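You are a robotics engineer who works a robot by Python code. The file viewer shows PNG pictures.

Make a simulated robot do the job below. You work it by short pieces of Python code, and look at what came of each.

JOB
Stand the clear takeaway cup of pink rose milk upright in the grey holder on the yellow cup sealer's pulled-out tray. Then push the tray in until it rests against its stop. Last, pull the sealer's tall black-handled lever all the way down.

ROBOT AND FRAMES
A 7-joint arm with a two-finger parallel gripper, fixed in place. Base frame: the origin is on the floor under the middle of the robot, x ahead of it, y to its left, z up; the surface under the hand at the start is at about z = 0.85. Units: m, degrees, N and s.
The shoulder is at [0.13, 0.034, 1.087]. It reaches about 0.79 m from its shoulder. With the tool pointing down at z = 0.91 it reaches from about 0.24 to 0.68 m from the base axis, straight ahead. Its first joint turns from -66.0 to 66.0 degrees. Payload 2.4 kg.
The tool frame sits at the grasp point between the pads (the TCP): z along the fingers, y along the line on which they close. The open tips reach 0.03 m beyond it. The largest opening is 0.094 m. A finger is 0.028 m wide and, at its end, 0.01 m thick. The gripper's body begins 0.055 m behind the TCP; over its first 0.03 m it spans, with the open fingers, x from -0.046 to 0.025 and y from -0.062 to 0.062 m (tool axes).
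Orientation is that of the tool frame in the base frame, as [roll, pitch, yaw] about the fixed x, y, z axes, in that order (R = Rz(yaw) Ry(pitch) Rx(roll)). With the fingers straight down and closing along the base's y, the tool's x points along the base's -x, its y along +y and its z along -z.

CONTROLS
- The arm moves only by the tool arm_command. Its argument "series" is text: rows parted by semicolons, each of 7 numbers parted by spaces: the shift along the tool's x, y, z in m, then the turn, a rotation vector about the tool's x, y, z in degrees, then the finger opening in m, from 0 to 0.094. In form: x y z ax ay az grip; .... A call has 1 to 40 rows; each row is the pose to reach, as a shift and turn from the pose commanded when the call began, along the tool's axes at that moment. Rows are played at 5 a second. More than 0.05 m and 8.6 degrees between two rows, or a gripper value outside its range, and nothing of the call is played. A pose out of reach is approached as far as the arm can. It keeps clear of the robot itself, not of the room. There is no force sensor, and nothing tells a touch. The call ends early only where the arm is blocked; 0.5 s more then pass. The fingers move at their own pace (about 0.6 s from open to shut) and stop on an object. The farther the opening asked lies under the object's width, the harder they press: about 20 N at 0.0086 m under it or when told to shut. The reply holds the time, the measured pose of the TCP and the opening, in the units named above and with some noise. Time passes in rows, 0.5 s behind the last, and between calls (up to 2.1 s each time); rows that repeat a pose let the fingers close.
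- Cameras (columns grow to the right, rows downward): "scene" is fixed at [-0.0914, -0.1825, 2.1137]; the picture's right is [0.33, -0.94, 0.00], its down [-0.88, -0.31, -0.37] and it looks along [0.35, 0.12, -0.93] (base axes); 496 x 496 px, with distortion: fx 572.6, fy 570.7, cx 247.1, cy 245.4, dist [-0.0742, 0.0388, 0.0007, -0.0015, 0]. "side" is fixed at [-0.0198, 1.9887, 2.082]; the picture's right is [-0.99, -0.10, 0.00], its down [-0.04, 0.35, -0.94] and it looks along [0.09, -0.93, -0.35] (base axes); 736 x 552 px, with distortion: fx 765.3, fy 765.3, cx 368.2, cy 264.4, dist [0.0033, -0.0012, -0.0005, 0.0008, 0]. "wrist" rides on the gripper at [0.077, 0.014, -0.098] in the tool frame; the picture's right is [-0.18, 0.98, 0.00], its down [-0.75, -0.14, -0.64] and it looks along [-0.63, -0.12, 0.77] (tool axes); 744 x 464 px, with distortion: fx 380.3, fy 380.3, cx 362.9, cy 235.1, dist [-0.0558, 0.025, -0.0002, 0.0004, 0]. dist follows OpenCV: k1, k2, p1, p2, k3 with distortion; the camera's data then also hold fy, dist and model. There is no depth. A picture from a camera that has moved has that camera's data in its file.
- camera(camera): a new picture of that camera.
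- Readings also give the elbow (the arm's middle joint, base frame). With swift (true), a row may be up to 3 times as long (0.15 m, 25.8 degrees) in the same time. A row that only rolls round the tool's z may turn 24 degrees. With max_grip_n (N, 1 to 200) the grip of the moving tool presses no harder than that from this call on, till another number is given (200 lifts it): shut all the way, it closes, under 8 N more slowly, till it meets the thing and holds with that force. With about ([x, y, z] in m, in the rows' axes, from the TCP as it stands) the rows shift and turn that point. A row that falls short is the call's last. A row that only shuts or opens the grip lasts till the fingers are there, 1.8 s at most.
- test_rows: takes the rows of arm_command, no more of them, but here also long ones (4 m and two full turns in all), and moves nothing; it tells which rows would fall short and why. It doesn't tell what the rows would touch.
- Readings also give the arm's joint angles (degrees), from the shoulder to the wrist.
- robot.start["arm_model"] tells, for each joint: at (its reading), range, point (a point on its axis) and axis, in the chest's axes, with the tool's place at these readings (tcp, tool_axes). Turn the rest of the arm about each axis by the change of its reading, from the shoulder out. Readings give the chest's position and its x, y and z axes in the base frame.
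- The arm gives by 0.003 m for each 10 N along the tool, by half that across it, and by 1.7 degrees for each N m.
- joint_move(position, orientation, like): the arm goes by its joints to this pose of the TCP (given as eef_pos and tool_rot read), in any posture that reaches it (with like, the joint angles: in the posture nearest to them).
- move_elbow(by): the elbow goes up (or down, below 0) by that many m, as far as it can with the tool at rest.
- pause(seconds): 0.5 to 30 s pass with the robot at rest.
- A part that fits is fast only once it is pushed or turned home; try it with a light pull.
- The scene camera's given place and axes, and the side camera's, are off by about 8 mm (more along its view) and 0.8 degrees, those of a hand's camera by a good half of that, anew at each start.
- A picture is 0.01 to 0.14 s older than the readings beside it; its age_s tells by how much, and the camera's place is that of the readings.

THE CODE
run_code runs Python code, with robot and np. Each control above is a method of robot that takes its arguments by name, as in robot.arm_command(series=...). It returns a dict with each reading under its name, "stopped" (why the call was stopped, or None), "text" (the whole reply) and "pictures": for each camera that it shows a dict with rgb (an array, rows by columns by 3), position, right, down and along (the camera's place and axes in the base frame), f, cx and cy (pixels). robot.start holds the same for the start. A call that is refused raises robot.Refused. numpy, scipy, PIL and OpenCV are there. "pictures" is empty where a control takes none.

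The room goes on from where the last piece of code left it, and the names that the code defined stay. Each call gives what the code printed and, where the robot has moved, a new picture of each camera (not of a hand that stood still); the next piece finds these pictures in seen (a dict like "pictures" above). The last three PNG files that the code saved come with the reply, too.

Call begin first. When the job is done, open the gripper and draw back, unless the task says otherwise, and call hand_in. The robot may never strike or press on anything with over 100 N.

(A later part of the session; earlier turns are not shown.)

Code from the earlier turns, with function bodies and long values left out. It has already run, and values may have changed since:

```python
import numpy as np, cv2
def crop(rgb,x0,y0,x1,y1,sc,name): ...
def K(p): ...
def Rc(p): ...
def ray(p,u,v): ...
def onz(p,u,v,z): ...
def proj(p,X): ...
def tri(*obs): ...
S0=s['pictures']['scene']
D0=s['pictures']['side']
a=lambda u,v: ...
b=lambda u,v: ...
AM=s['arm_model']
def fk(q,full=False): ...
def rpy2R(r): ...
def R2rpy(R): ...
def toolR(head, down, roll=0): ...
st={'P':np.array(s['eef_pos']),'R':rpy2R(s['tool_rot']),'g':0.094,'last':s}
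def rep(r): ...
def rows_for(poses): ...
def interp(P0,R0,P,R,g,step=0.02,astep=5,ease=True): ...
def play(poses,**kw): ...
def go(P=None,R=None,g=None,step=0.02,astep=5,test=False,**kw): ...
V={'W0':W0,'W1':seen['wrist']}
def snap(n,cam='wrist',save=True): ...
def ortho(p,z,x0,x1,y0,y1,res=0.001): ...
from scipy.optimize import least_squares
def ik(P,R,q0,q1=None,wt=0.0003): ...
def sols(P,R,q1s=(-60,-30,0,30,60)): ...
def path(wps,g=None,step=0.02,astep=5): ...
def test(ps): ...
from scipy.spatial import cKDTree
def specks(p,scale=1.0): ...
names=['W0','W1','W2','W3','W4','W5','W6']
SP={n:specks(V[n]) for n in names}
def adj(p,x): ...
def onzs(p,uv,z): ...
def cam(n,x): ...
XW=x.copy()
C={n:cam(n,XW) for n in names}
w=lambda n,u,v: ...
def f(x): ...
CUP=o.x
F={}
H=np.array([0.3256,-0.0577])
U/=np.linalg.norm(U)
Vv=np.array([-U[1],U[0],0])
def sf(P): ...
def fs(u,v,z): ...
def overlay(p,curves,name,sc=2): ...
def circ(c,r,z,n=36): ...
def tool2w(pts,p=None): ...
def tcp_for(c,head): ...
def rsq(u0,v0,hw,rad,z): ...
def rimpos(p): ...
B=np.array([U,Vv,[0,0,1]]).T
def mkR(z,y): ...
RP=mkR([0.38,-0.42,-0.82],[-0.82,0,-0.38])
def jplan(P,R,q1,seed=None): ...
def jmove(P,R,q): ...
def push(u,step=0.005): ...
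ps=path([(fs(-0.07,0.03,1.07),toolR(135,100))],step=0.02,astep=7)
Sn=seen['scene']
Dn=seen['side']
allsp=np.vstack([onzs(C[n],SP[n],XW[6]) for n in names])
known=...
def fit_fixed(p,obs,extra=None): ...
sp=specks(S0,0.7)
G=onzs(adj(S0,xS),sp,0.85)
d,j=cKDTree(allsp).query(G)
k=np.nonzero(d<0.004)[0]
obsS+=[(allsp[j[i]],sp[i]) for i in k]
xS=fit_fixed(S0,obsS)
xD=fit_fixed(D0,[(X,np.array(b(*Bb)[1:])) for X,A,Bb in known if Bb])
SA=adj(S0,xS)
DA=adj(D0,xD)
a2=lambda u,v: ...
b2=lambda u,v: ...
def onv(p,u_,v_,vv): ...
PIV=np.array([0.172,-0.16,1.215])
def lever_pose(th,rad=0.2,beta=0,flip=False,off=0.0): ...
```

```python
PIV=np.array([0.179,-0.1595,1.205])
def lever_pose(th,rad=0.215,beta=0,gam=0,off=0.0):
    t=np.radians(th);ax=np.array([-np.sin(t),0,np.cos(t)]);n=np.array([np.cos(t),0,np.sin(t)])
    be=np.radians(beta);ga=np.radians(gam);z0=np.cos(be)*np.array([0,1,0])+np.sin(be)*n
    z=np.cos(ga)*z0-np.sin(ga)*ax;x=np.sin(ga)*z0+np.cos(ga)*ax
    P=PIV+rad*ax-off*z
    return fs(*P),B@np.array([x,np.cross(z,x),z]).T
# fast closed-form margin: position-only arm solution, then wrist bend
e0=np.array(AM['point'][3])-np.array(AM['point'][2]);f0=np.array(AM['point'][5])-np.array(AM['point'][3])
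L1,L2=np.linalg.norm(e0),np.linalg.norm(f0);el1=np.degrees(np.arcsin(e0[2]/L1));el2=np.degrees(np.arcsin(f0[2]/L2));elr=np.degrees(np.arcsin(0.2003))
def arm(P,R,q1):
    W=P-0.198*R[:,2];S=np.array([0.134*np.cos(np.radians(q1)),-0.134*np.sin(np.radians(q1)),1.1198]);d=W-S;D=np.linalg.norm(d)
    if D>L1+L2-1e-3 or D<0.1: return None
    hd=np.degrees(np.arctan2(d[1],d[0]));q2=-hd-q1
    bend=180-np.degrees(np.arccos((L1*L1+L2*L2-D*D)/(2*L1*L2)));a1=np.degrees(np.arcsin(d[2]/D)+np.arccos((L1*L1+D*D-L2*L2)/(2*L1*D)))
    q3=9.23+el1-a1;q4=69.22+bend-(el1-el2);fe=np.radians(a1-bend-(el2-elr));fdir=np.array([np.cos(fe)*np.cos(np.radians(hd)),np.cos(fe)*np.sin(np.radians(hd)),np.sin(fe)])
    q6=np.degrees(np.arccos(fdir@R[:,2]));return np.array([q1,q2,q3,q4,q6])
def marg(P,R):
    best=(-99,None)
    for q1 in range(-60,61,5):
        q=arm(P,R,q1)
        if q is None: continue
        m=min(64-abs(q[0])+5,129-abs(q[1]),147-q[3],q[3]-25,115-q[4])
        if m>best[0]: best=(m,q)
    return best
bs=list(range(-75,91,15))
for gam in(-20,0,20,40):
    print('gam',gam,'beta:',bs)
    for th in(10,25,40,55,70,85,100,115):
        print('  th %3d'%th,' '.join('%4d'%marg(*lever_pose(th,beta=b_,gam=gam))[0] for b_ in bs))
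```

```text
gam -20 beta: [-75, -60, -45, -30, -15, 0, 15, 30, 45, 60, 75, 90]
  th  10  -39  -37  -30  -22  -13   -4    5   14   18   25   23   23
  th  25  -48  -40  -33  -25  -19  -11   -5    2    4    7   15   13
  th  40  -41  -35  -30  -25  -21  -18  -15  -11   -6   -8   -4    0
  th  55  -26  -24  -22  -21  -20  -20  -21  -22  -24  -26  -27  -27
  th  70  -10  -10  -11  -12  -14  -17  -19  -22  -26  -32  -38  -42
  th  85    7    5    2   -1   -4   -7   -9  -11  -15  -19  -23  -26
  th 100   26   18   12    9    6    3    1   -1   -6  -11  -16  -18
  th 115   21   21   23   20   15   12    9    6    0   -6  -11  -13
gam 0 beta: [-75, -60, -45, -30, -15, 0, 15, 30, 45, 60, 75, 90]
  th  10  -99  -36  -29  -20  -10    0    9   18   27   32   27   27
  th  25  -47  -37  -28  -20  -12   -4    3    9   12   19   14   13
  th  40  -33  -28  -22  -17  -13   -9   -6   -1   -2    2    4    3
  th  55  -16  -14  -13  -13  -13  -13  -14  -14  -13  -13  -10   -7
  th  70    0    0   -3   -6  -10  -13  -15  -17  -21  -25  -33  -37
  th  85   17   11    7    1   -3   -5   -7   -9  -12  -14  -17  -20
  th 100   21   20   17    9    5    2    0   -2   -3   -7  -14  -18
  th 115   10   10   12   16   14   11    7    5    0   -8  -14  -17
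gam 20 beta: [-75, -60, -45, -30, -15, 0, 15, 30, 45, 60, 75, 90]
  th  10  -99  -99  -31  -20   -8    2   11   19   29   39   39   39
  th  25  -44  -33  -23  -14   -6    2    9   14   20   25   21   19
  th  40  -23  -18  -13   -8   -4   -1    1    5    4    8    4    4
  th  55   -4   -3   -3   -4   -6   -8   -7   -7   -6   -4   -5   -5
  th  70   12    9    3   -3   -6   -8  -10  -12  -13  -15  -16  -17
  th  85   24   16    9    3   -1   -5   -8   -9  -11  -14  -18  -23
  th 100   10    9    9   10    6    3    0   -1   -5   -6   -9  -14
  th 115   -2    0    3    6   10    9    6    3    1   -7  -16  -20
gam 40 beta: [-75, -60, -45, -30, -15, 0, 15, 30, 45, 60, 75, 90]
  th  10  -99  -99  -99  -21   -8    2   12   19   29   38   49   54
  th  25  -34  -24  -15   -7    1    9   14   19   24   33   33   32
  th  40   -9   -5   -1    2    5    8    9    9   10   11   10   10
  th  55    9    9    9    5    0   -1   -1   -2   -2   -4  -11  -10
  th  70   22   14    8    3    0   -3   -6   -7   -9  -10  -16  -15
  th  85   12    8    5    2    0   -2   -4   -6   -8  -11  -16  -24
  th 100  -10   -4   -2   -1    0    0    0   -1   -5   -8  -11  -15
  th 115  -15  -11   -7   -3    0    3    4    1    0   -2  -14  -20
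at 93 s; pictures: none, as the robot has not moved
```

```python
bs=list(range(-60,61,15))
for gam in(30,40,50,60,70):
    print('gam',gam,'beta:',bs)
    for th in(10,25,40,50,60,70,80,90,100,110):
        print('  th %3d'%th,' '.join('%4d'%marg(*lever_pose(th,rad=0.21,beta=b_,gam=gam))[0] for b_ in bs), marg(*lever_pose(th,rad=0.21,beta=-30,gam=gam))[1])
```

```text
gam 30 beta: [-60, -45, -30, -15, 0, 15, 30, 45, 60]
  th  10  -99  -99  -19   -7    3   12   20   29   40 [ 60.      -1.4493  21.5379  42.0698 134.7357]
  th  25  -28  -19  -10   -1    6   11   17   24   28 [ 60.       2.5204   1.398   69.972  125.3887]
  th  40  -11   -6   -2    0    3    6    9    9   12 [ 60.       9.2176 -15.0873  91.4964 117.501 ]
  th  50    0    0    0    0   -1   -2    0    0    2 [ 60.      16.2669 -24.809  104.5345 114.1784]
  th  60    9    6    1   -3   -4   -4   -5   -5   -5 [ 60.      26.4014 -33.2675 116.9535 113.4763]
  th  70   14    8    1   -1   -4   -7   -8  -10   -9 [-20.     126.2603  -4.3783 104.4605 113.0931]
  th  80   16    9    3    0   -4   -6   -9  -12  -14 [-10.     125.0235  -8.8522 119.1873 110.3199]
  th  90   13   10    6    2   -1   -4   -5   -8  -12 [  5.     119.5968 -11.9739 133.8558 108.6364]
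  th 100    3    5    5    5    3    0   -2   -5   -7 [  5.     122.3834  -4.8798 141.3035 102.3159]
  th 110   -3    0    2    5    7    4    0   -1   -3 [  0.     125.7379   7.8473 144.1226  95.2774]
gam 40 beta: [-60, -45, -30, -15, 0, 15, 30, 45, 60]
  th  10  -99  -99  -20   -7    3   12   19   29   39 [ 60.      -3.6717  21.7661  34.8929 135.1949]
  th  25  -23  -14   -6    1    9   14   19   25   32 [ 60.       0.245   -1.5114  68.107  121.4036]
  th  40   -4    0    3    6    9    9    9   11   13 [ 60.       7.523  -19.5959  91.4125 111.4136]
  th  50    6    7    6    5    2    1    1    2    0 [ 60.      16.1761 -30.2852 105.27   108.0268]
  th  60   14    9    5    0    0   -1   -3   -4   -6 [ 60.      30.3971 -39.5724 118.3874 109.6669]
  th  70   15    9    4    0   -2   -5   -6   -7  -10 [-10.     123.9022 -13.7561 113.0741 110.3059]
  th  80   14    7    4    0   -3   -4   -6   -8  -11 [  0.     124.7278 -17.567  127.6054 110.4332]
  th  90    6    6    4    2    0   -2   -4   -7  -11 [ 10.     124.2997 -17.3754 140.5325 109.7426]
  th 100   -3   -1    0    0    0    0   -1   -5   -8 [  5.     129.6188  -5.9431 146.6071 102.177 ]
  th 110   -9   -5   -2    0    2    3    0   -2   -4 [  0.     131.6111   9.6854 149.3489  95.1565]
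gam 50 beta: [-60, -45, -30, -15, 0, 15, 30, 45, 60]
  th  10  -99  -99  -20   -8    2   11   19   26   34 [ 60.      -6.7929  21.8788  28.4316 135.8255]
  th  25  -17   -9   -1    5   11   16   22   29   35 [ 60.      -3.4673  -4.6082  67.1484 116.8708]
  th  40    3    7    9   10   12   14   14   14   15 [ 60.       3.5193 -24.1644  91.8436 104.3242]
  th  50   13   12   10    9    7    5    4    3    0 [ 55.      25.0155 -35.1871 106.0541 104.3534]
  th  60   19   14    8    4    2    0   -2   -5  -10 [ 60.      34.6965 -46.0928 119.9744 106.0864]
  th  70   15    9    5    1   -1   -4   -7  -10  -15 [  0.     123.2208 -23.441  120.9915 109.9216]
  th  80    6    3    1   -1   -4   -5   -7  -11  -16 [ 10.     127.0567 -26.4831 135.3461 113.7692]
  th  90   -6   -2   -1   -2   -3   -5   -8  -10  -13 [ 20.     128.9375 -24.7802 148.3854 115.1122]
  th 100  -13   -8   -6   -5   -5   -5   -5   -5   -8 [ 10.     135.0397  -8.0298 153.6981 103.6633]
  th 110  -15  -11   -8   -5   -3    0    0   -3   -5 [  0.     137.3331  12.8696 154.6522  95.0466]
gam 60 beta: [-60, -45, -30, -15, 0, 15, 30, 45, 60]
  th  10  -99  -99  -21   -8    0    9   15   22   28 [ 60.     -10.9189  21.3754  23.9146 136.0183]
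  th  25   -9   -3    3    9   14   19   24   29   36 [ 60.      -9.027   -7.7742  67.1549 111.8394]
  th  40   10   13   14   15   17   18   19   19   20 [ 55.       6.4248 -28.5205  92.7575  98.7295]
  th  50   19   18   15   14   10    9    7    5    0 [ 50.      33.3674 -40.0198 107.3027  99.8831]
  th  60   21   14    9    6    2    0   -3   -8  -15 [  0.     116.9408 -26.8694 112.4725 105.3717]
  th  70   10    5    1   -1   -4   -7  -11  -15  -22 [ 10.     125.8506 -33.3224 128.0477 113.361 ]
  th  80   -8   -6   -6   -7   -8  -10  -12  -17  -23 [ 15.     135.4478 -33.1113 141.1933 118.4818]
  th  90  -19  -15  -10   -9  -10  -12  -14  -17  -19 [ 30.     139.4013 -31.378  155.2359 124.2409]
  th 100  -23  -17  -13  -12  -11  -11  -12  -12  -12 [ 15.     142.6415  -8.7792 160.5023 105.5193]
  th 110  -22  -17  -13  -10   -9   -6   -5   -4   -7 [  0.     142.898   17.9577 159.9233  94.6815]
gam 70 beta: [-60, -45, -30, -15, 0, 15, 30, 45, 60]
  th  10  -99  -99  -19   -9   -1    4   10   14   18 [ 55.      -8.8117  17.9902  25.8205 134.1538]
  th  25    0    3    8   12   16   20   24   29   34 [ 60.     -16.828  -10.8015  68.1261 106.6498]
  th  40   18   19   20   22   24   24   24   28   29 [ 45.      18.2252 -32.3006  94.187   94.3259]
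  th  50   25   24   21   19   15   13   10    7    3 [ 45.      40.0742 -44.8296 109.1182  93.9371]
  th  60   19   13    9    5    2   -2   -6  -12  -15 [  5.     119.7461 -35.3991 118.2381 103.6199]
  th  70   -4   -5   -6   -8  -11  -14  -18  -22  -25 [ 15.     135.9583 -40.9029 133.3505 119.2389]
  th  80  -19  -19  -18  -18  -19  -21  -24  -27  -29 [ 10.     147.9745 -35.6425 145.1563 118.2919]
  th  90  -27  -26  -24  -22  -21  -22  -24  -26  -27 [ 10.     153.2551 -25.6229 156.2743 114.9995]
  th 100  -29  -27  -24  -21  -19  -19  -19  -19  -19 [ 10.     153.1968  -5.1048 164.6901 104.0593]
  th 110  -25  -22  -19  -16  -14  -12  -11   -9   -9 [  5.     147.9362  26.1463 166.2958  91.9642]
at 93 s; pictures: none, as the robot has not moved
```

```python
THS=np.arange(10,111,10.)
def segd(a0,a1,b0,b1):
    A=a0+np.linspace(0,1,12)[:,None]*(a1-a0);Bq=b0+np.linspace(0,1,12)[:,None]*(b1-b0);return np.linalg.norm(A[:,None]-Bq[None],axis=2).min()
def cost(x):
    be,ga,q1=x.reshape(3,-1);e=[]
    for th,b_,g_,j in zip(THS,be,ga,q1):
        q=arm(*lever_pose(th,0.21,b_,g_),j)
        if q is None: e+=[100]*7;continue
        e+=[max(0,abs(q[1])-119),max(0,q[3]-138),max(0,q[4]-105),max(0,abs(j)-55),0.5*max(0,abs(b_)-28),0.5*max(0,g_-50),0.5*max(0,50-q[3])]
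    return np.r_[e,0.1*np.diff(be),0.15*np.diff(ga),0.1*np.diff(q1),0.3*np.diff(be,2),0.3*np.diff(ga,2),0.3*np.diff(q1,2)]
best=None
for q10 in(0,30,55):
    o=least_squares(cost,np.r_[np.linspace(25,-35,11),np.full(11,45.),np.linspace(q10,5,11)]);print(o.cost)
    if best is None or o.cost<best.cost:best=o
BE,GA,Q1=best.x.reshape(3,-1)
q=np.array([Q1[0],60,10,60,70,100,60])
for th,b_,g_,j in zip(THS,BE,GA,Q1):
    P,R=lever_pose(th,0.21,b_,g_);q,e=ik(P,R,q,j);pts=fk(q,True)[2];camp=P+R@np.array([0.077,0.014,-0.098]);tip=lever_pose(th,0.262)[0]
    print(th,round(b_),round(g_),q.round(0),round(e,4),'cam-upper %.3f cam-fore %.3f tip-upper %.3f tip-fore %.3f'%(segd(camp,camp,pts[2],pts[3]),segd(camp,camp,pts[4],pts[5]),segd(tip,tip,pts[2],pts[3]),segd(tip,tip,pts[4],pts[5])))
```

```text
65.22809246464624
65.2280923908778
65.22809262889375
10.0 31 39 [-23. 108.  17.  50.  59. 105.  98.] 0.0 cam-upper 0.297 cam-fore 0.127 tip-upper 0.280 tip-fore 0.165
20.0 24 45 [-23. 113.   9.  62.  58. 105.  80.] 0.0 cam-upper 0.276 cam-fore 0.125 tip-upper 0.267 tip-fore 0.158
30.0 14 50 [-23. 116.   2.  74.  56. 105.  60.] 0.0 cam-upper 0.249 cam-fore 0.116 tip-upper 0.254 tip-fore 0.151
40.0 0 53 [-20. 119.  -5.  84.  54. 106.  37.] 0.0 cam-upper 0.215 cam-fore 0.099 tip-upper 0.242 tip-fore 0.144
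50.0 -15 54 [-15. 119. -12.  95.  50. 106.  11.] 0.0 cam-upper 0.186 cam-fore 0.080 tip-upper 0.226 tip-fore 0.141
60.0 -29 52 [ -9. 120. -18. 106.  48. 107. -14.] 0.0 cam-upper 0.165 cam-fore 0.073 tip-upper 0.201 tip-fore 0.142
70.0 -35 44 [ -4. 121. -20. 116.  46. 109. -34.] 0.0 cam-upper 0.145 cam-fore 0.078 tip-upper 0.169 tip-fore 0.145
80.0 -35 35 [ -1. 121. -17. 124.  43. 109. -51.] 0.0 cam-upper 0.129 cam-fore 0.091 tip-upper 0.138 tip-fore 0.153
90.0 -32 27 [  1. 120. -11. 131.  41. 107. -66.] 0.0 cam-upper 0.115 cam-fore 0.105 tip-upper 0.116 tip-fore 0.166
100.0 -29 21 [  3. 118.  -2. 136.  40. 103. -81.] 0.0 cam-upper 0.108 cam-fore 0.118 tip-upper 0.108 tip-fore 0.179
110.0 -25 16 [  4. 114.  10. 138.  40.  98. -96.] 0.0 cam-upper 0.115 cam-fore 0.125 tip-upper 0.117 tip-fore 0.189
at 93 s; pictures: none, as the robot has not moved
```

```python
ps=path([(fs(-0.075,0.02,1.2),toolR(120,90)),(fs(-0.05,-0.08,1.22),toolR(70,85)),(fs(-0.02,-0.2,1.24),toolR(35,70)),(fs(0.03,-0.3,1.28),toolR(20,50))],step=0.025,astep=7)
print(len(ps))
q=np.array(st['last']['joint angles'])
for P,R,g in ps[::3]:
    q,e=ik(P,R,q);pts=fk(q,True)[2];print(q.round(0),round(e,4),'elb',sf(pts[3]).round(3),'wr',sf(pts[5]).round(3),'cam',sf(P+R@np.array([0.077,0.014,-0.098])).round(3))
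test(ps)
```

```text
33
[ 47. -83.  -6. 133. -12.  52.  89.] 0.0 elb [-0.137 -0.199  1.412] wr [-0.103  0.03   1.272] cam [-0.162  0.044  1.161]
[ 48. -81. -11. 124.  -5.  67.  88.] 0.0 elb [-0.143 -0.227  1.411] wr [-0.09   0.026  1.332] cam [-0.155  0.049  1.226]
[ 49. -78. -14. 113.  -1.  80.  89.] 0.0 elb [-0.148 -0.239  1.409] wr [-0.077  0.021  1.391] cam [-0.147  0.053  1.29 ]
[ 50. -77. -15. 113.   1.  83.  93.] 0.0 elb [-0.153 -0.251  1.408] wr [-0.07   0.006  1.4  ] cam [-0.138  0.048  1.301]
[ 53. -73. -21. 115.   2.  85. 104.] 0.0 elb [-0.172 -0.281  1.401] wr [-0.057 -0.037  1.408] cam [-0.11   0.027  1.311]
[ 55. -65. -27. 117.   4.  87. 114.] 0.0 elb [-0.2   -0.302  1.392] wr [-0.046 -0.081  1.415] cam [-0.078 -0.001  1.321]
[ 56. -59. -30. 119.   5.  89. 115.] 0.0 elb [-0.22  -0.305  1.386] wr [-0.041 -0.105  1.418] cam [-0.062 -0.02   1.326]
[ 63. -41. -35. 120.  12.  90. 106.] 0.0 elb [-0.276 -0.289  1.373] wr [-0.033 -0.183  1.423] cam [-0.031 -0.085  1.343]
[ 64.  -7. -36. 120.  19.  97.  88.] 0.0 elb [-0.29  -0.202  1.371] wr [-0.031 -0.258  1.426] cam [-0.003 -0.155  1.357]
[ 64.  11. -32. 118.  23. 101.  76.] 0.0 elb [-0.26  -0.167  1.38 ] wr [-0.029 -0.298  1.429] cam [ 0.01  -0.193  1.369]
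[ 64.  33. -20. 109.  32. 108.  65.] 0.0 elb [-0.189 -0.175  1.403] wr [-0.024 -0.388  1.432] cam [ 0.034 -0.281  1.397]
every row is in reach
at 93 s; pictures: scene, wrist, side
```

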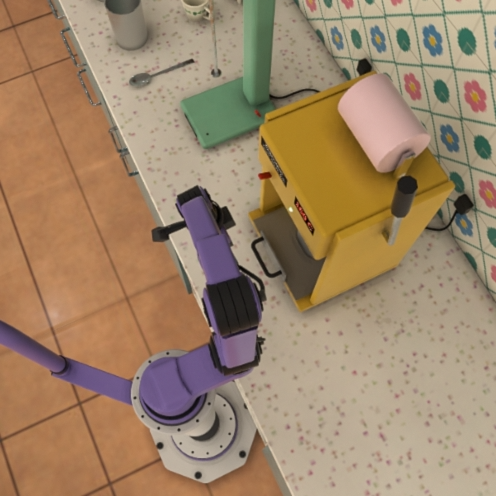

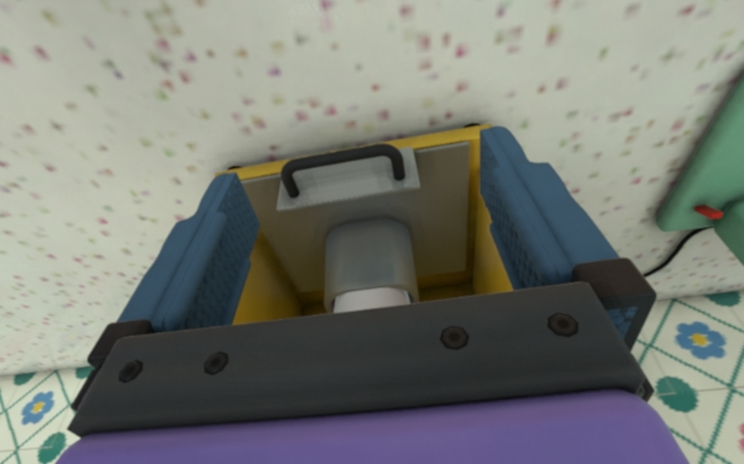

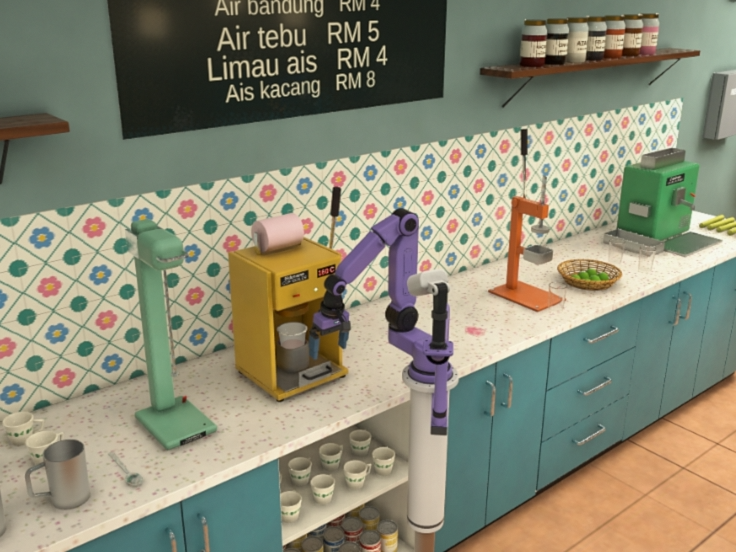

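```python
ps=path([(fs(-0.08,0.02,1.2),toolR(120,90)),(fs(-0.062,-0.08,1.22),toolR(70,85)),(fs(-0.035,-0.2,1.24),toolR(35,70)),(fs(0.04,-0.3,1.28),toolR(10,40))],step=0.022,astep=6)
if test(ps): r=play(ps);snap('L0')
```

```text
every row is in reach
t 100.7 pos [0.1399, -0.2958, 1.2808] rot [179.9, -50.0, 10.0] gap 0.094 q [57.3, 53.8, -13.9, 109.8, 44.1, 109.0, 64.4] stopped None
at 101 s; pictures: scene, wrist, side, L0.png
```

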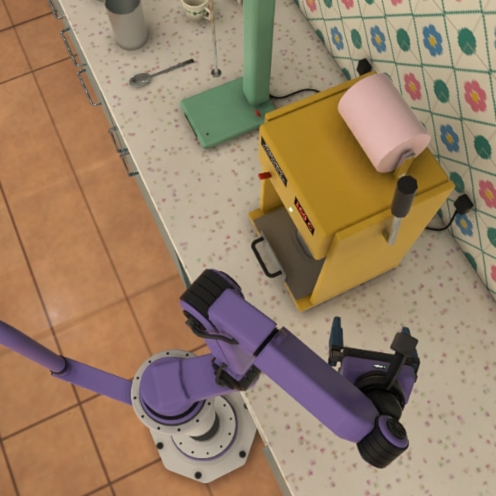

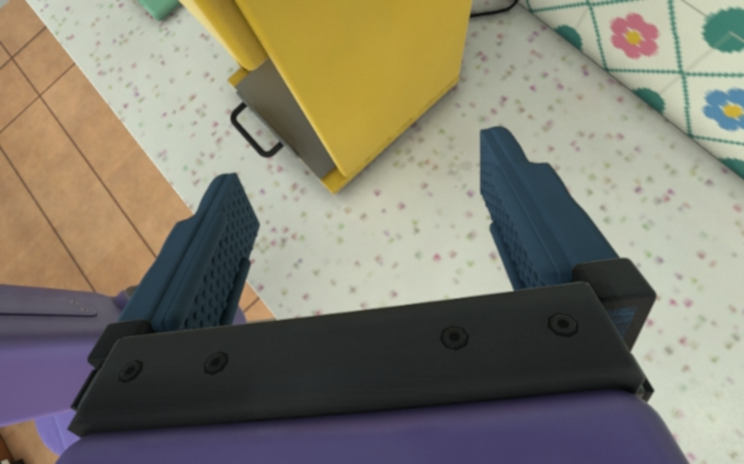

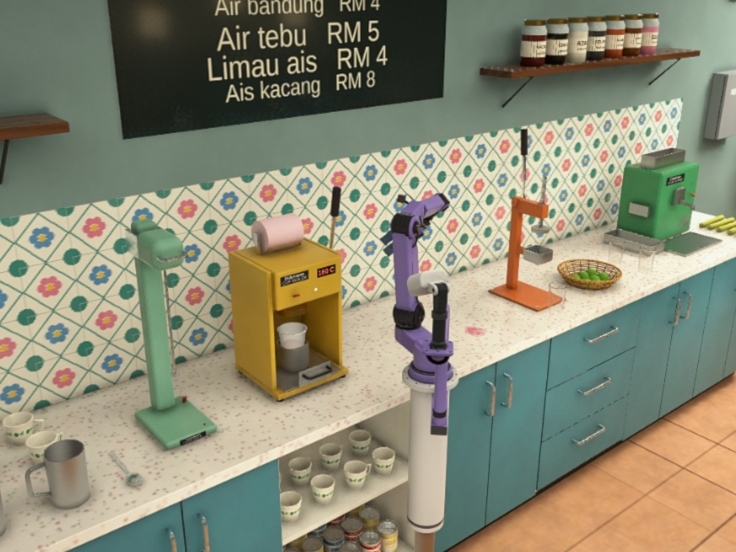

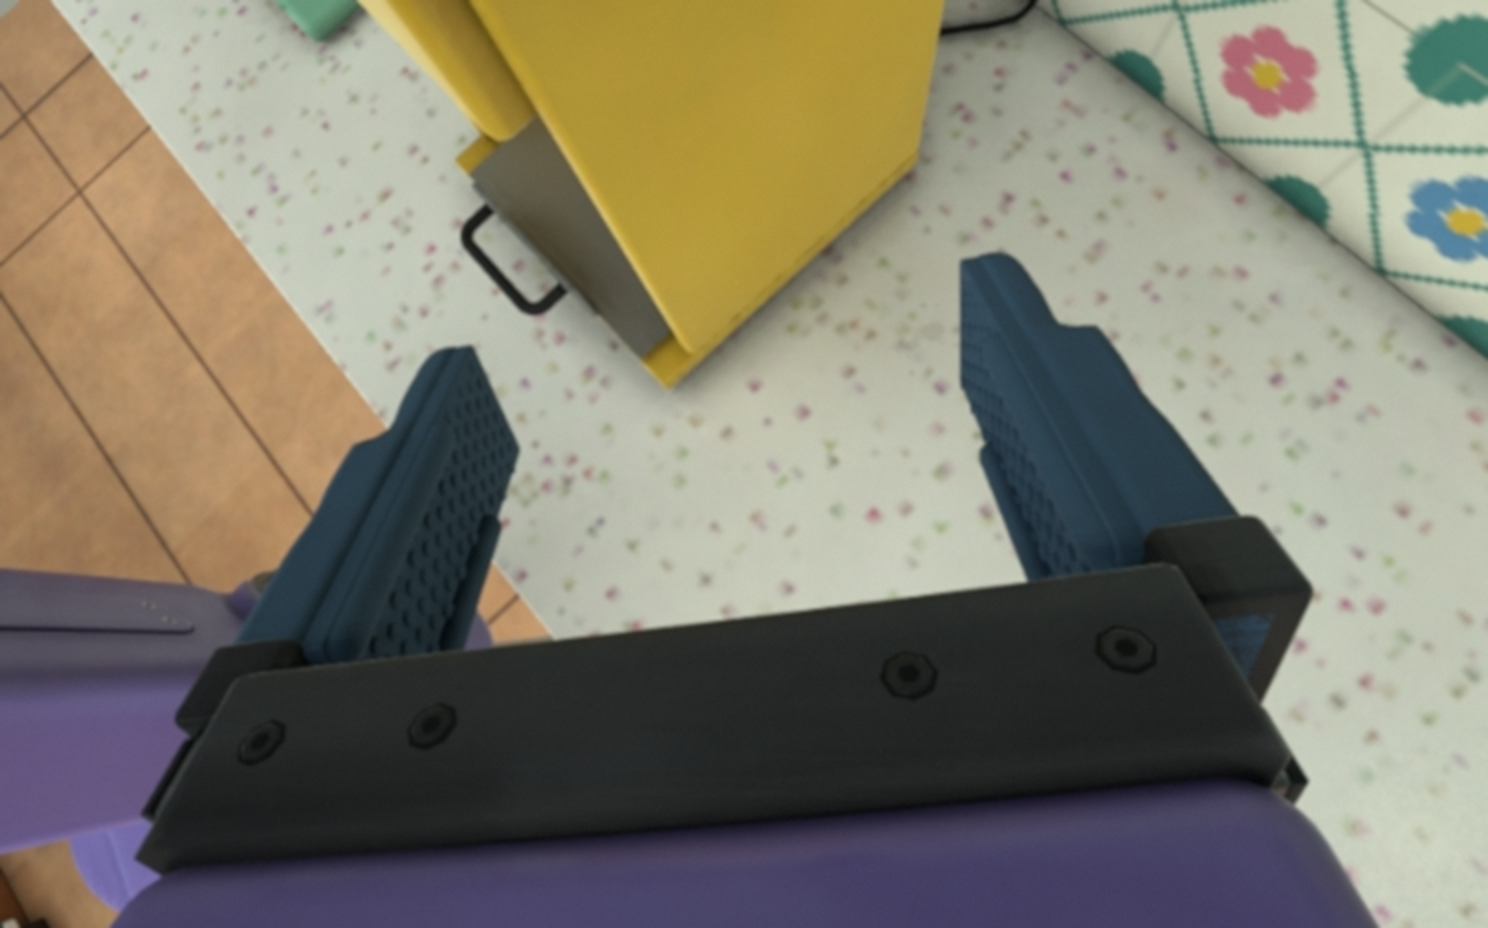

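```python
Pv=fs(0.10,-0.28,1.33);Rv=toolR(0,12)
q=jplan(Pv,Rv,5)
Pv2=fs(0.05,-0.30,1.33);Rv2=toolR(-5,20)
q2=jplan(Pv2,Rv2,5)
```

```text
target [  5.  107.4   9.   93.5  72.6 108.6  72.3] 1.3302256990026885e-07
  tcp [ 0.04  -0.3    1.281] wrist [-0.047 -0.425  1.408] elbow [ 0.088 -0.071  1.409]
  tcp [ 0.063 -0.292  1.292] wrist [-0.036 -0.422  1.404] elbow [ 0.099 -0.078  1.411]
  tcp [ 0.081 -0.285  1.303] wrist [-0.029 -0.419  1.399] elbow [ 0.107 -0.082  1.412]
  tcp [ 0.093 -0.28   1.313] wrist [-0.027 -0.417  1.391] elbow [ 0.111 -0.082  1.411]
  tcp [ 0.099 -0.278  1.322] wrist [-0.03  -0.416  1.382] elbow [ 0.111 -0.081  1.408]
  tcp [ 0.1  -0.28  1.33] wrist [-0.037 -0.417  1.371] elbow [ 0.106 -0.078  1.403]
target [  5.  116.7   5.7  91.9  64.8 111.9  72.7] 1.4428103104103533e-07
  tcp [ 0.04  -0.3    1.281] wrist [-0.047 -0.425  1.408] elbow [ 0.088 -0.071  1.409]
  tcp [ 0.055 -0.296  1.292] wrist [-0.045 -0.422  1.408] elbow [ 0.101 -0.075  1.411]
  tcp [ 0.063 -0.294  1.303] wrist [-0.048 -0.42   1.408] elbow [ 0.11  -0.075  1.412]
  tcp [ 0.065 -0.293  1.313] wrist [-0.057 -0.418  1.406] elbow [ 0.113 -0.072  1.412]
  tcp [ 0.061 -0.295  1.322] wrist [-0.072 -0.418  1.402] elbow [ 0.112 -0.067  1.41 ]
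  tcp [ 0.05 -0.3   1.33] wrist [-0.092 -0.42   1.398] elbow [ 0.105 -0.059  1.407]
at 101 s; pictures: none, as the robot has not moved
```

```python
r=jmove(Pv,Rv,q);r=robot.pause(seconds=0.5);rep(r);snap('L1')
ps=path([(fs(0.14,-0.25,1.39),toolR(10,22))],step=0.015)
if test(ps): r=play(ps);snap('L2')
```

```text
t 103.1 pos [0.1979, -0.3269, 1.3306] rot [179.2, -78.1, 1.2] gap 0.094 q [8.0, 104.7, 7.8, 95.0, 72.4, 108.9, 71.6] stopped None
t 103.6 pos [0.1979, -0.3268, 1.3305] rot [179.3, -78.1, 1.1] gap 0.094 q [8.1, 104.6, 7.8, 95.1, 72.3, 108.9, 71.6] stopped None
every row is in reach
t 105.4 pos [0.2459, -0.3337, 1.3893] rot [-179.2, -68.0, 9.3] gap 0.094 q [12.3, 88.6, 10.6, 71.6, 69.3, 112.2, 89.9] stopped None
at 105 s; pictures: scene, wrist, side, L1.png, L2.png
```

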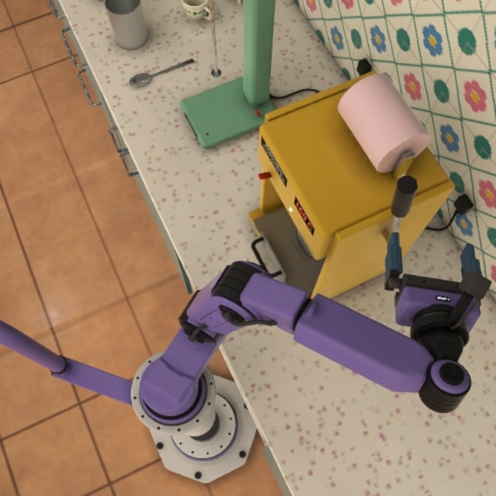

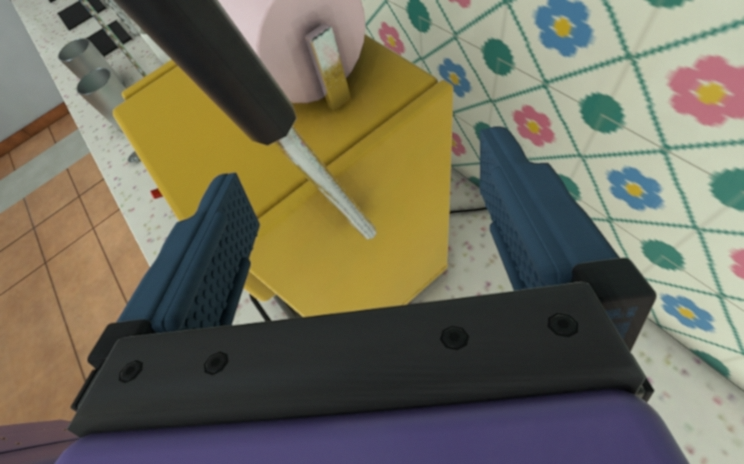

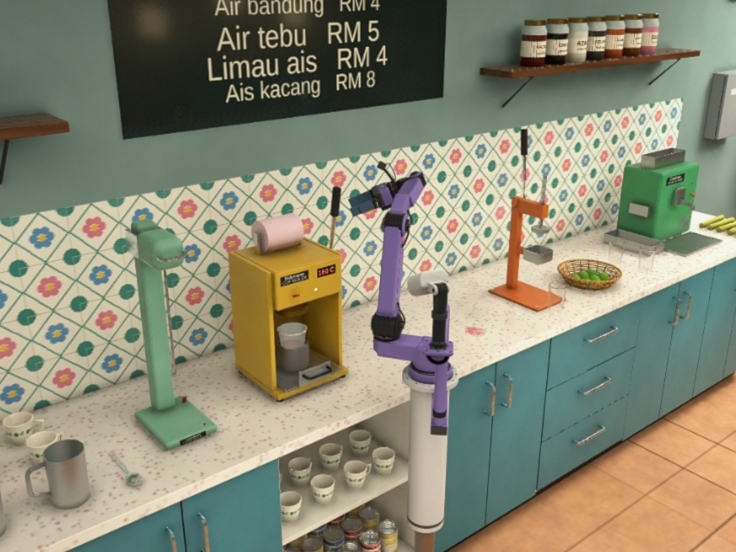

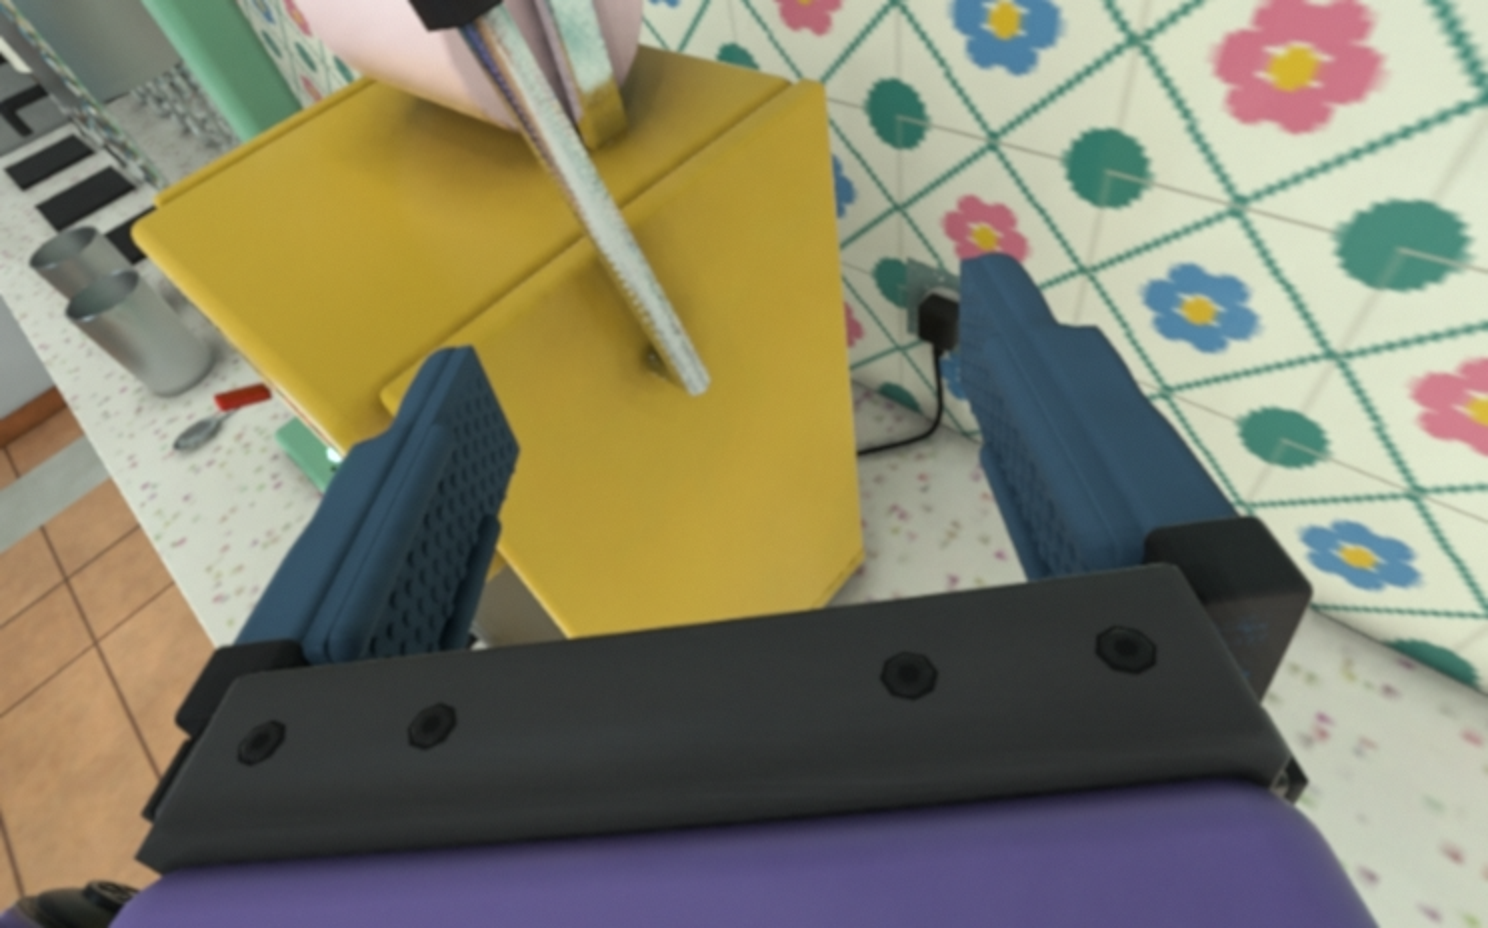

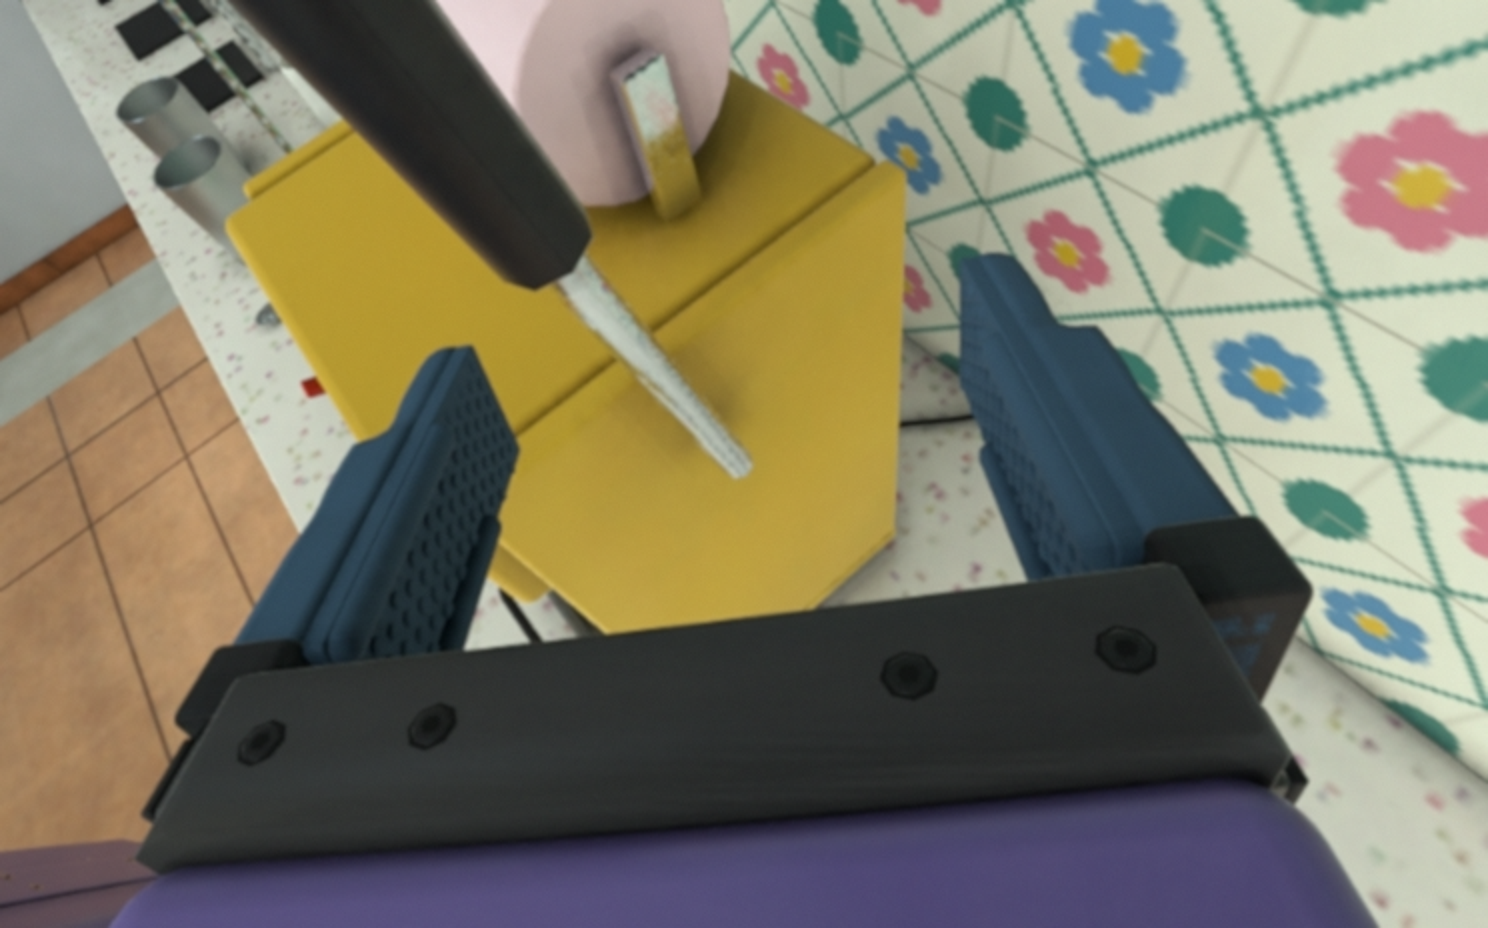

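```python
for n in('L1','L2'):C[n]=adj(V[n],XW[:6])
X,e=tri(w('L1',697,385),w('L2',740,468),(SA,360+31.0-.5,160+83.5-.5));print('foot',sf(X),e)
X,e=tri(w('L1',697,385),w('L2',740,468));print('foot',sf(X),e)
X,e=tri(w('L1',657,357),(SA,360+24.5-.5,160+72.0-.5));print('pin',sf(X),e)
X,e=tri(w('L2',542,243),(SA,360+40.3-.5,160+49.5-.5),(DA,295+39.5-.5,175+40.3-.5));print('hb',sf(X),e)
PIV=np.array([0.182,-0.159,1.19])
def lever_pts(th):
    t=np.radians(th);ax=np.array([-np.sin(t),0,np.cos(t)]);n=np.array([np.cos(t),0,np.sin(t)])
    pts=[fs(*(PIV+r_*ax)) for r_ in np.linspace(0,0.277,15)]+[fs(*(PIV+[0,d,0])) for d in(0.008,0.016,0.024)]
    for r_ in(0.185,0.277):
        pts+=[fs(*(PIV+r_*ax+0.013*(np.cos(k)*n+np.sin(k)*np.array([0,1,0])))) for k in np.linspace(0,6.28,16)]
    return np.array(pts)
overlay(C['L1'],[lever_pts(10)],'a.png');overlay(C['L2'],[lever_pts(10)],'b.png')
```

```text
foot [ 0.1803 -0.1598  1.2063] [0.0006, 0.001, 0.0013]
foot [ 0.1815 -0.1585  1.2049] [0.0004, 0.0004]
pin [ 0.1787 -0.1384  1.2118] [0.0011, 0.0011]
hb [ 0.1501 -0.159   1.3708] [0.0008, 0.0015, 0.0009]
at 105 s; pictures: a.png, b.png
```

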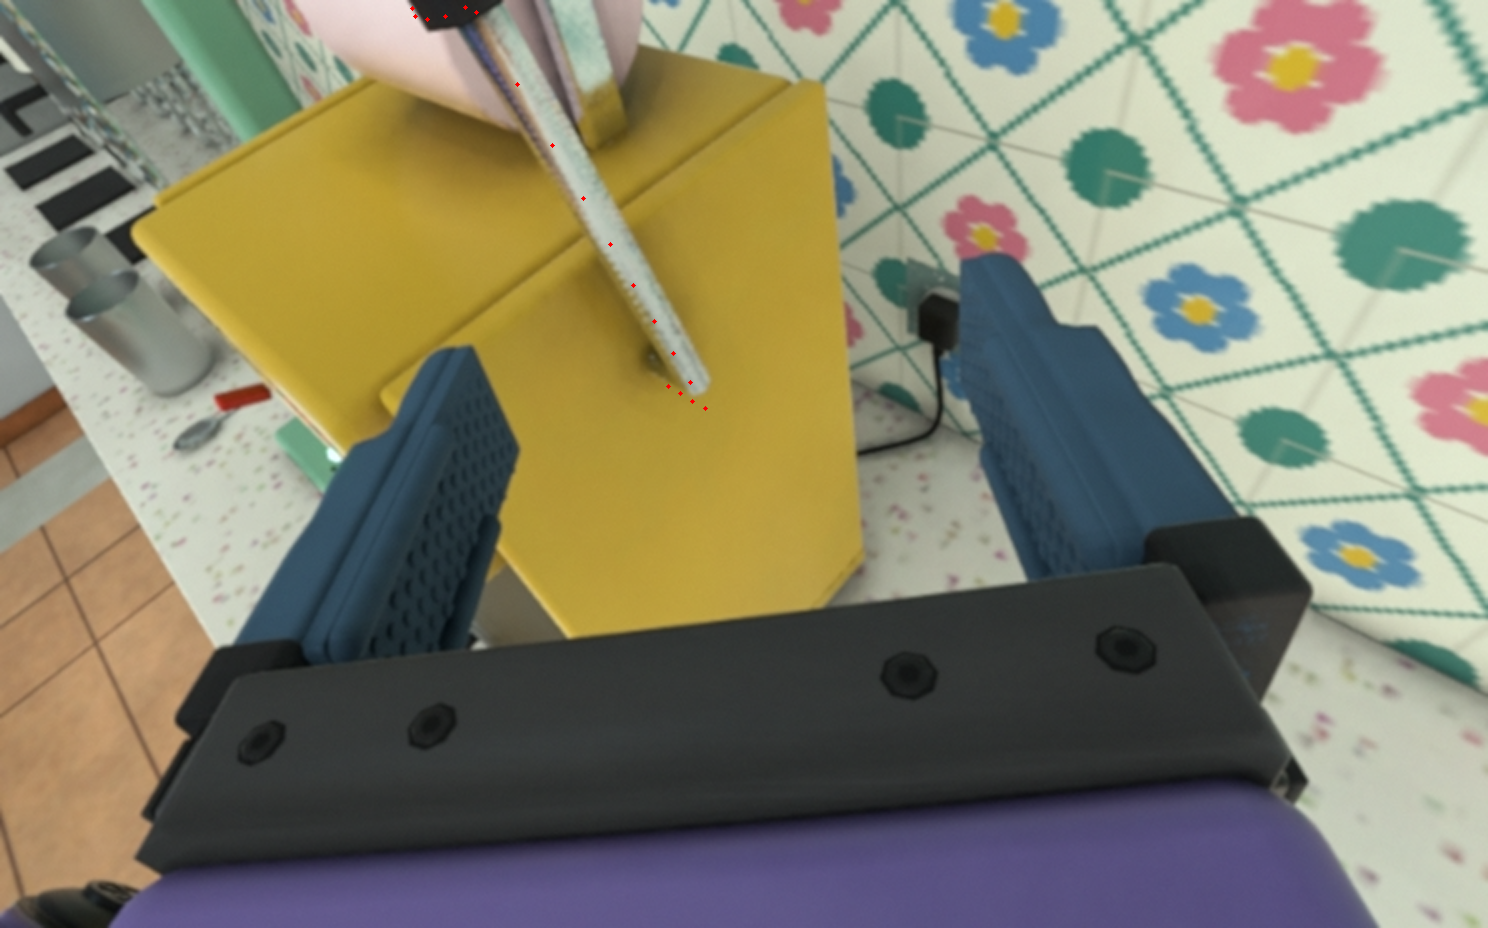

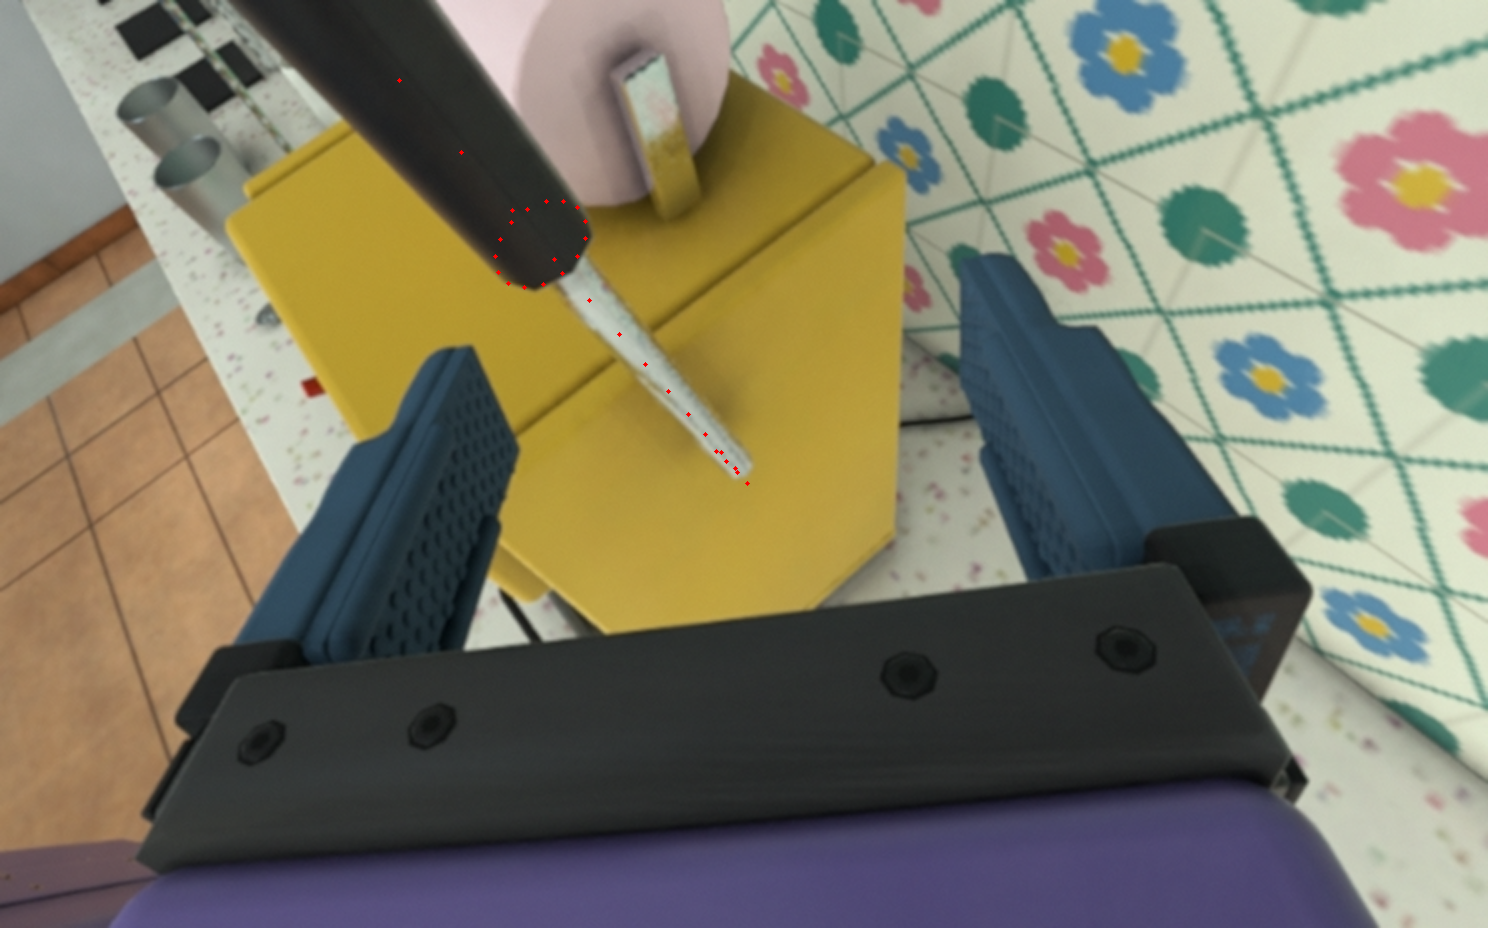

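```python
PIV=np.array([0.180,-0.159,1.206]);RAD=0.218
def cost(x):
    be,ga,q1=x.reshape(3,-1);e=[]
    for th,b_,g_,j in zip(THS,be,ga,q1):
        q=arm(*lever_pose(th,RAD,b_,g_),j)
        if q is None: e+=[100]*7;continue
        e+=[max(0,abs(q[1])-120),max(0,q[3]-138),max(0,q[4]-106),max(0,abs(j)-55),0.5*max(0,abs(b_)-28),0.7*max(0,g_-48),0.5*max(0,50-q[3])]
    return np.r_[e,0.1*np.diff(be),0.15*np.diff(ga),0.1*np.diff(q1),0.3*np.diff(be,2),0.3*np.diff(ga,2),0.3*np.diff(q1,2)]
o=least_squares(cost,best.x);BE,GA,Q1=o.x.reshape(3,-1)
from scipy.interpolate import CubicSpline
fb,fg=CubicSpline(THS,BE),CubicSpline(THS,GA)
def LP(th,off=0.0): return lever_pose(th,RAD,float(fb(th)),float(fg(th)),off)
q=np.array([Q1[0],100,10,60,70,100,90])
for th,j in zip(THS,Q1):
    P,R=LP(th);q,e=ik(P,R,q,j);pts=fk(q,True)[2];camp=P+R@np.array([0.077,0.014,-0.098]);tip=lever_pose(th,0.262)[0]
    print(th,round(float(fb(th))),round(float(fg(th))),q.round(0),round(e,4),'cam-upper %.3f cam-fore %.3f tip-upper %.3f'%(segd(camp,camp,pts[2],pts[3]),segd(camp,camp,pts[4],pts[5]),segd(tip,tip,pts[2],pts[3])))
Pg,Rg=LP(10.2);z0=np.cos(np.radians(fb(10.2)))*Vv+np.sin(np.radians(fb(10.2)))*U
Ppre=Pg-0.07*z0
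qpre=jplan(Ppre,Rg,-15)
```

```text
10.0 31 37 [-20. 107.  16.  50.  62. 106.  98.] 0.0 cam-upper 0.296 cam-fore 0.127 tip-upper 0.279
20.0 25 43 [-22. 112.   8.  62.  60. 106.  81.] 0.0 cam-upper 0.276 cam-fore 0.125 tip-upper 0.268
30.0 16 48 [-22. 117.   1.  74.  59. 106.  62.] 0.0 cam-upper 0.250 cam-fore 0.116 tip-upper 0.256
40.0 3 51 [-20. 120.  -5.  84.  56. 108.  38.] 0.0 cam-upper 0.215 cam-fore 0.098 tip-upper 0.242
50.0 -15 52 [-16. 121. -11.  94.  51. 109.  11.] 0.0 cam-upper 0.182 cam-fore 0.076 tip-upper 0.225
60.0 -30 50 [-11. 122. -17. 104.  47. 109. -14.] 0.0 cam-upper 0.163 cam-fore 0.069 tip-upper 0.202
70.0 -36 43 [ -6. 122. -19. 114.  44. 110. -35.] 0.0 cam-upper 0.146 cam-fore 0.076 tip-upper 0.172
80.0 -36 33 [ -2. 122. -16. 122.  41. 111. -51.] 0.0 cam-upper 0.131 cam-fore 0.089 tip-upper 0.141
90.0 -33 25 [  0. 121. -10. 130.  39. 108. -66.] 0.0 cam-upper 0.118 cam-fore 0.104 tip-upper 0.119
100.0 -29 19 [  2. 118.  -1. 135.  38. 104. -82.] 0.0 cam-upper 0.110 cam-fore 0.117 tip-upper 0.110
110.0 -25 15 [  4. 114.  10. 138.  38.  98. -96.] 0.0 cam-upper 0.116 cam-fore 0.125 tip-upper 0.117
target [-15.1 113.4  17.3  48.9  64.9 115.   92.7] 0.00399962963770884
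  tcp [ 0.14 -0.25  1.39] wrist [ 0.035 -0.4    1.464] elbow [ 0.116 -0.107  1.401]
  tcp [ 0.135 -0.242  1.396] wrist [ 0.031 -0.39   1.477] elbow [ 0.118 -0.101  1.399]
  tcp [ 0.13  -0.235  1.402] wrist [ 0.026 -0.381  1.489] elbow [ 0.118 -0.095  1.397]
  tcp [ 0.123 -0.229  1.408] wrist [ 0.02  -0.371  1.501] elbow [ 0.118 -0.088  1.395]
  tcp [ 0.115 -0.223  1.414] wrist [ 0.013 -0.361  1.512] elbow [ 0.116 -0.082  1.392]
  tcp [ 0.107 -0.218  1.419] wrist [ 0.004 -0.352  1.523] elbow [ 0.113 -0.076  1.39 ]
at 105 s; pictures: none, as the robot has not moved
```

```python
Ppre,Rpre=lever_pose(10.2,RAD,45,30,0.08)
qpre=jplan(Ppre,Rpre,-15)
```

```text
target [-15.  119.2   5.8  63.4  71.8 107.2  98.1] 6.365688476332031e-08
  tcp [ 0.14 -0.25  1.39] wrist [ 0.035 -0.4    1.464] elbow [ 0.116 -0.107  1.401]
  tcp [ 0.131 -0.241  1.402] wrist [ 0.02  -0.386  1.477] elbow [ 0.118 -0.089  1.402]
  tcp [ 0.122 -0.232  1.414] wrist [ 0.004 -0.371  1.49 ] elbow [ 0.119 -0.072  1.404]
  tcp [ 0.111 -0.224  1.426] wrist [-0.014 -0.357  1.503] elbow [ 0.119 -0.054  1.405]
  tcp [ 0.099 -0.216  1.439] wrist [-0.032 -0.343  1.515] elbow [ 0.118 -0.037  1.406]
  tcp [ 0.086 -0.208  1.451] wrist [-0.051 -0.329  1.527] elbow [ 0.116 -0.019  1.407]
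at 105 s; pictures: none, as the robot has not moved
```

```python
r=jmove(Ppre,Rpre,qpre);r=robot.pause(seconds=0.5);rep(r)
p=snap('L3',save=False)
def lever_pts(th):
    t=np.radians(th);ax=np.array([-np.sin(t),0,np.cos(t)]);n=np.array([np.cos(t),0,np.sin(t)])
    pts=[fs(*(PIV+r_*ax)) for r_ in np.linspace(0,0.16,9)]+[fs(*(PIV+[0,d,0])) for d in(0.008,0.016,0.024)]
    for r_ in(0.167,0.26):
        pts+=[fs(*(PIV+r_*ax+0.013*(np.cos(k)*n+np.sin(k)*np.array([0,1,0])))) for k in np.linspace(0,6.28,16)]
    return np.array(pts)
overlay(adj(p,XW[:6]),[lever_pts(10.2)],'a.png')
ps=path([LP(10.2)],step=0.03,astep=8)+[(*LP(t),0.094) for t in np.arange(14,106,3.5)]
print(len(ps));test(ps)
```

```text
t 106.9 pos [0.2387, -0.2651, 1.4517] rot [162.3, -66.0, 15.7] gap 0.094 q [-11.7, 116.6, 4.4, 65.0, 71.8, 107.9, 97.7] stopped None
t 107.5 pos [0.2389, -0.2653, 1.4514] rot [162.5, -66.1, 15.9] gap 0.094 q [-11.6, 116.4, 4.5, 65.0, 71.8, 107.9, 97.7] stopped None
32
every row is in reach
at 107 s; pictures: scene, wrist, side, a.png
```

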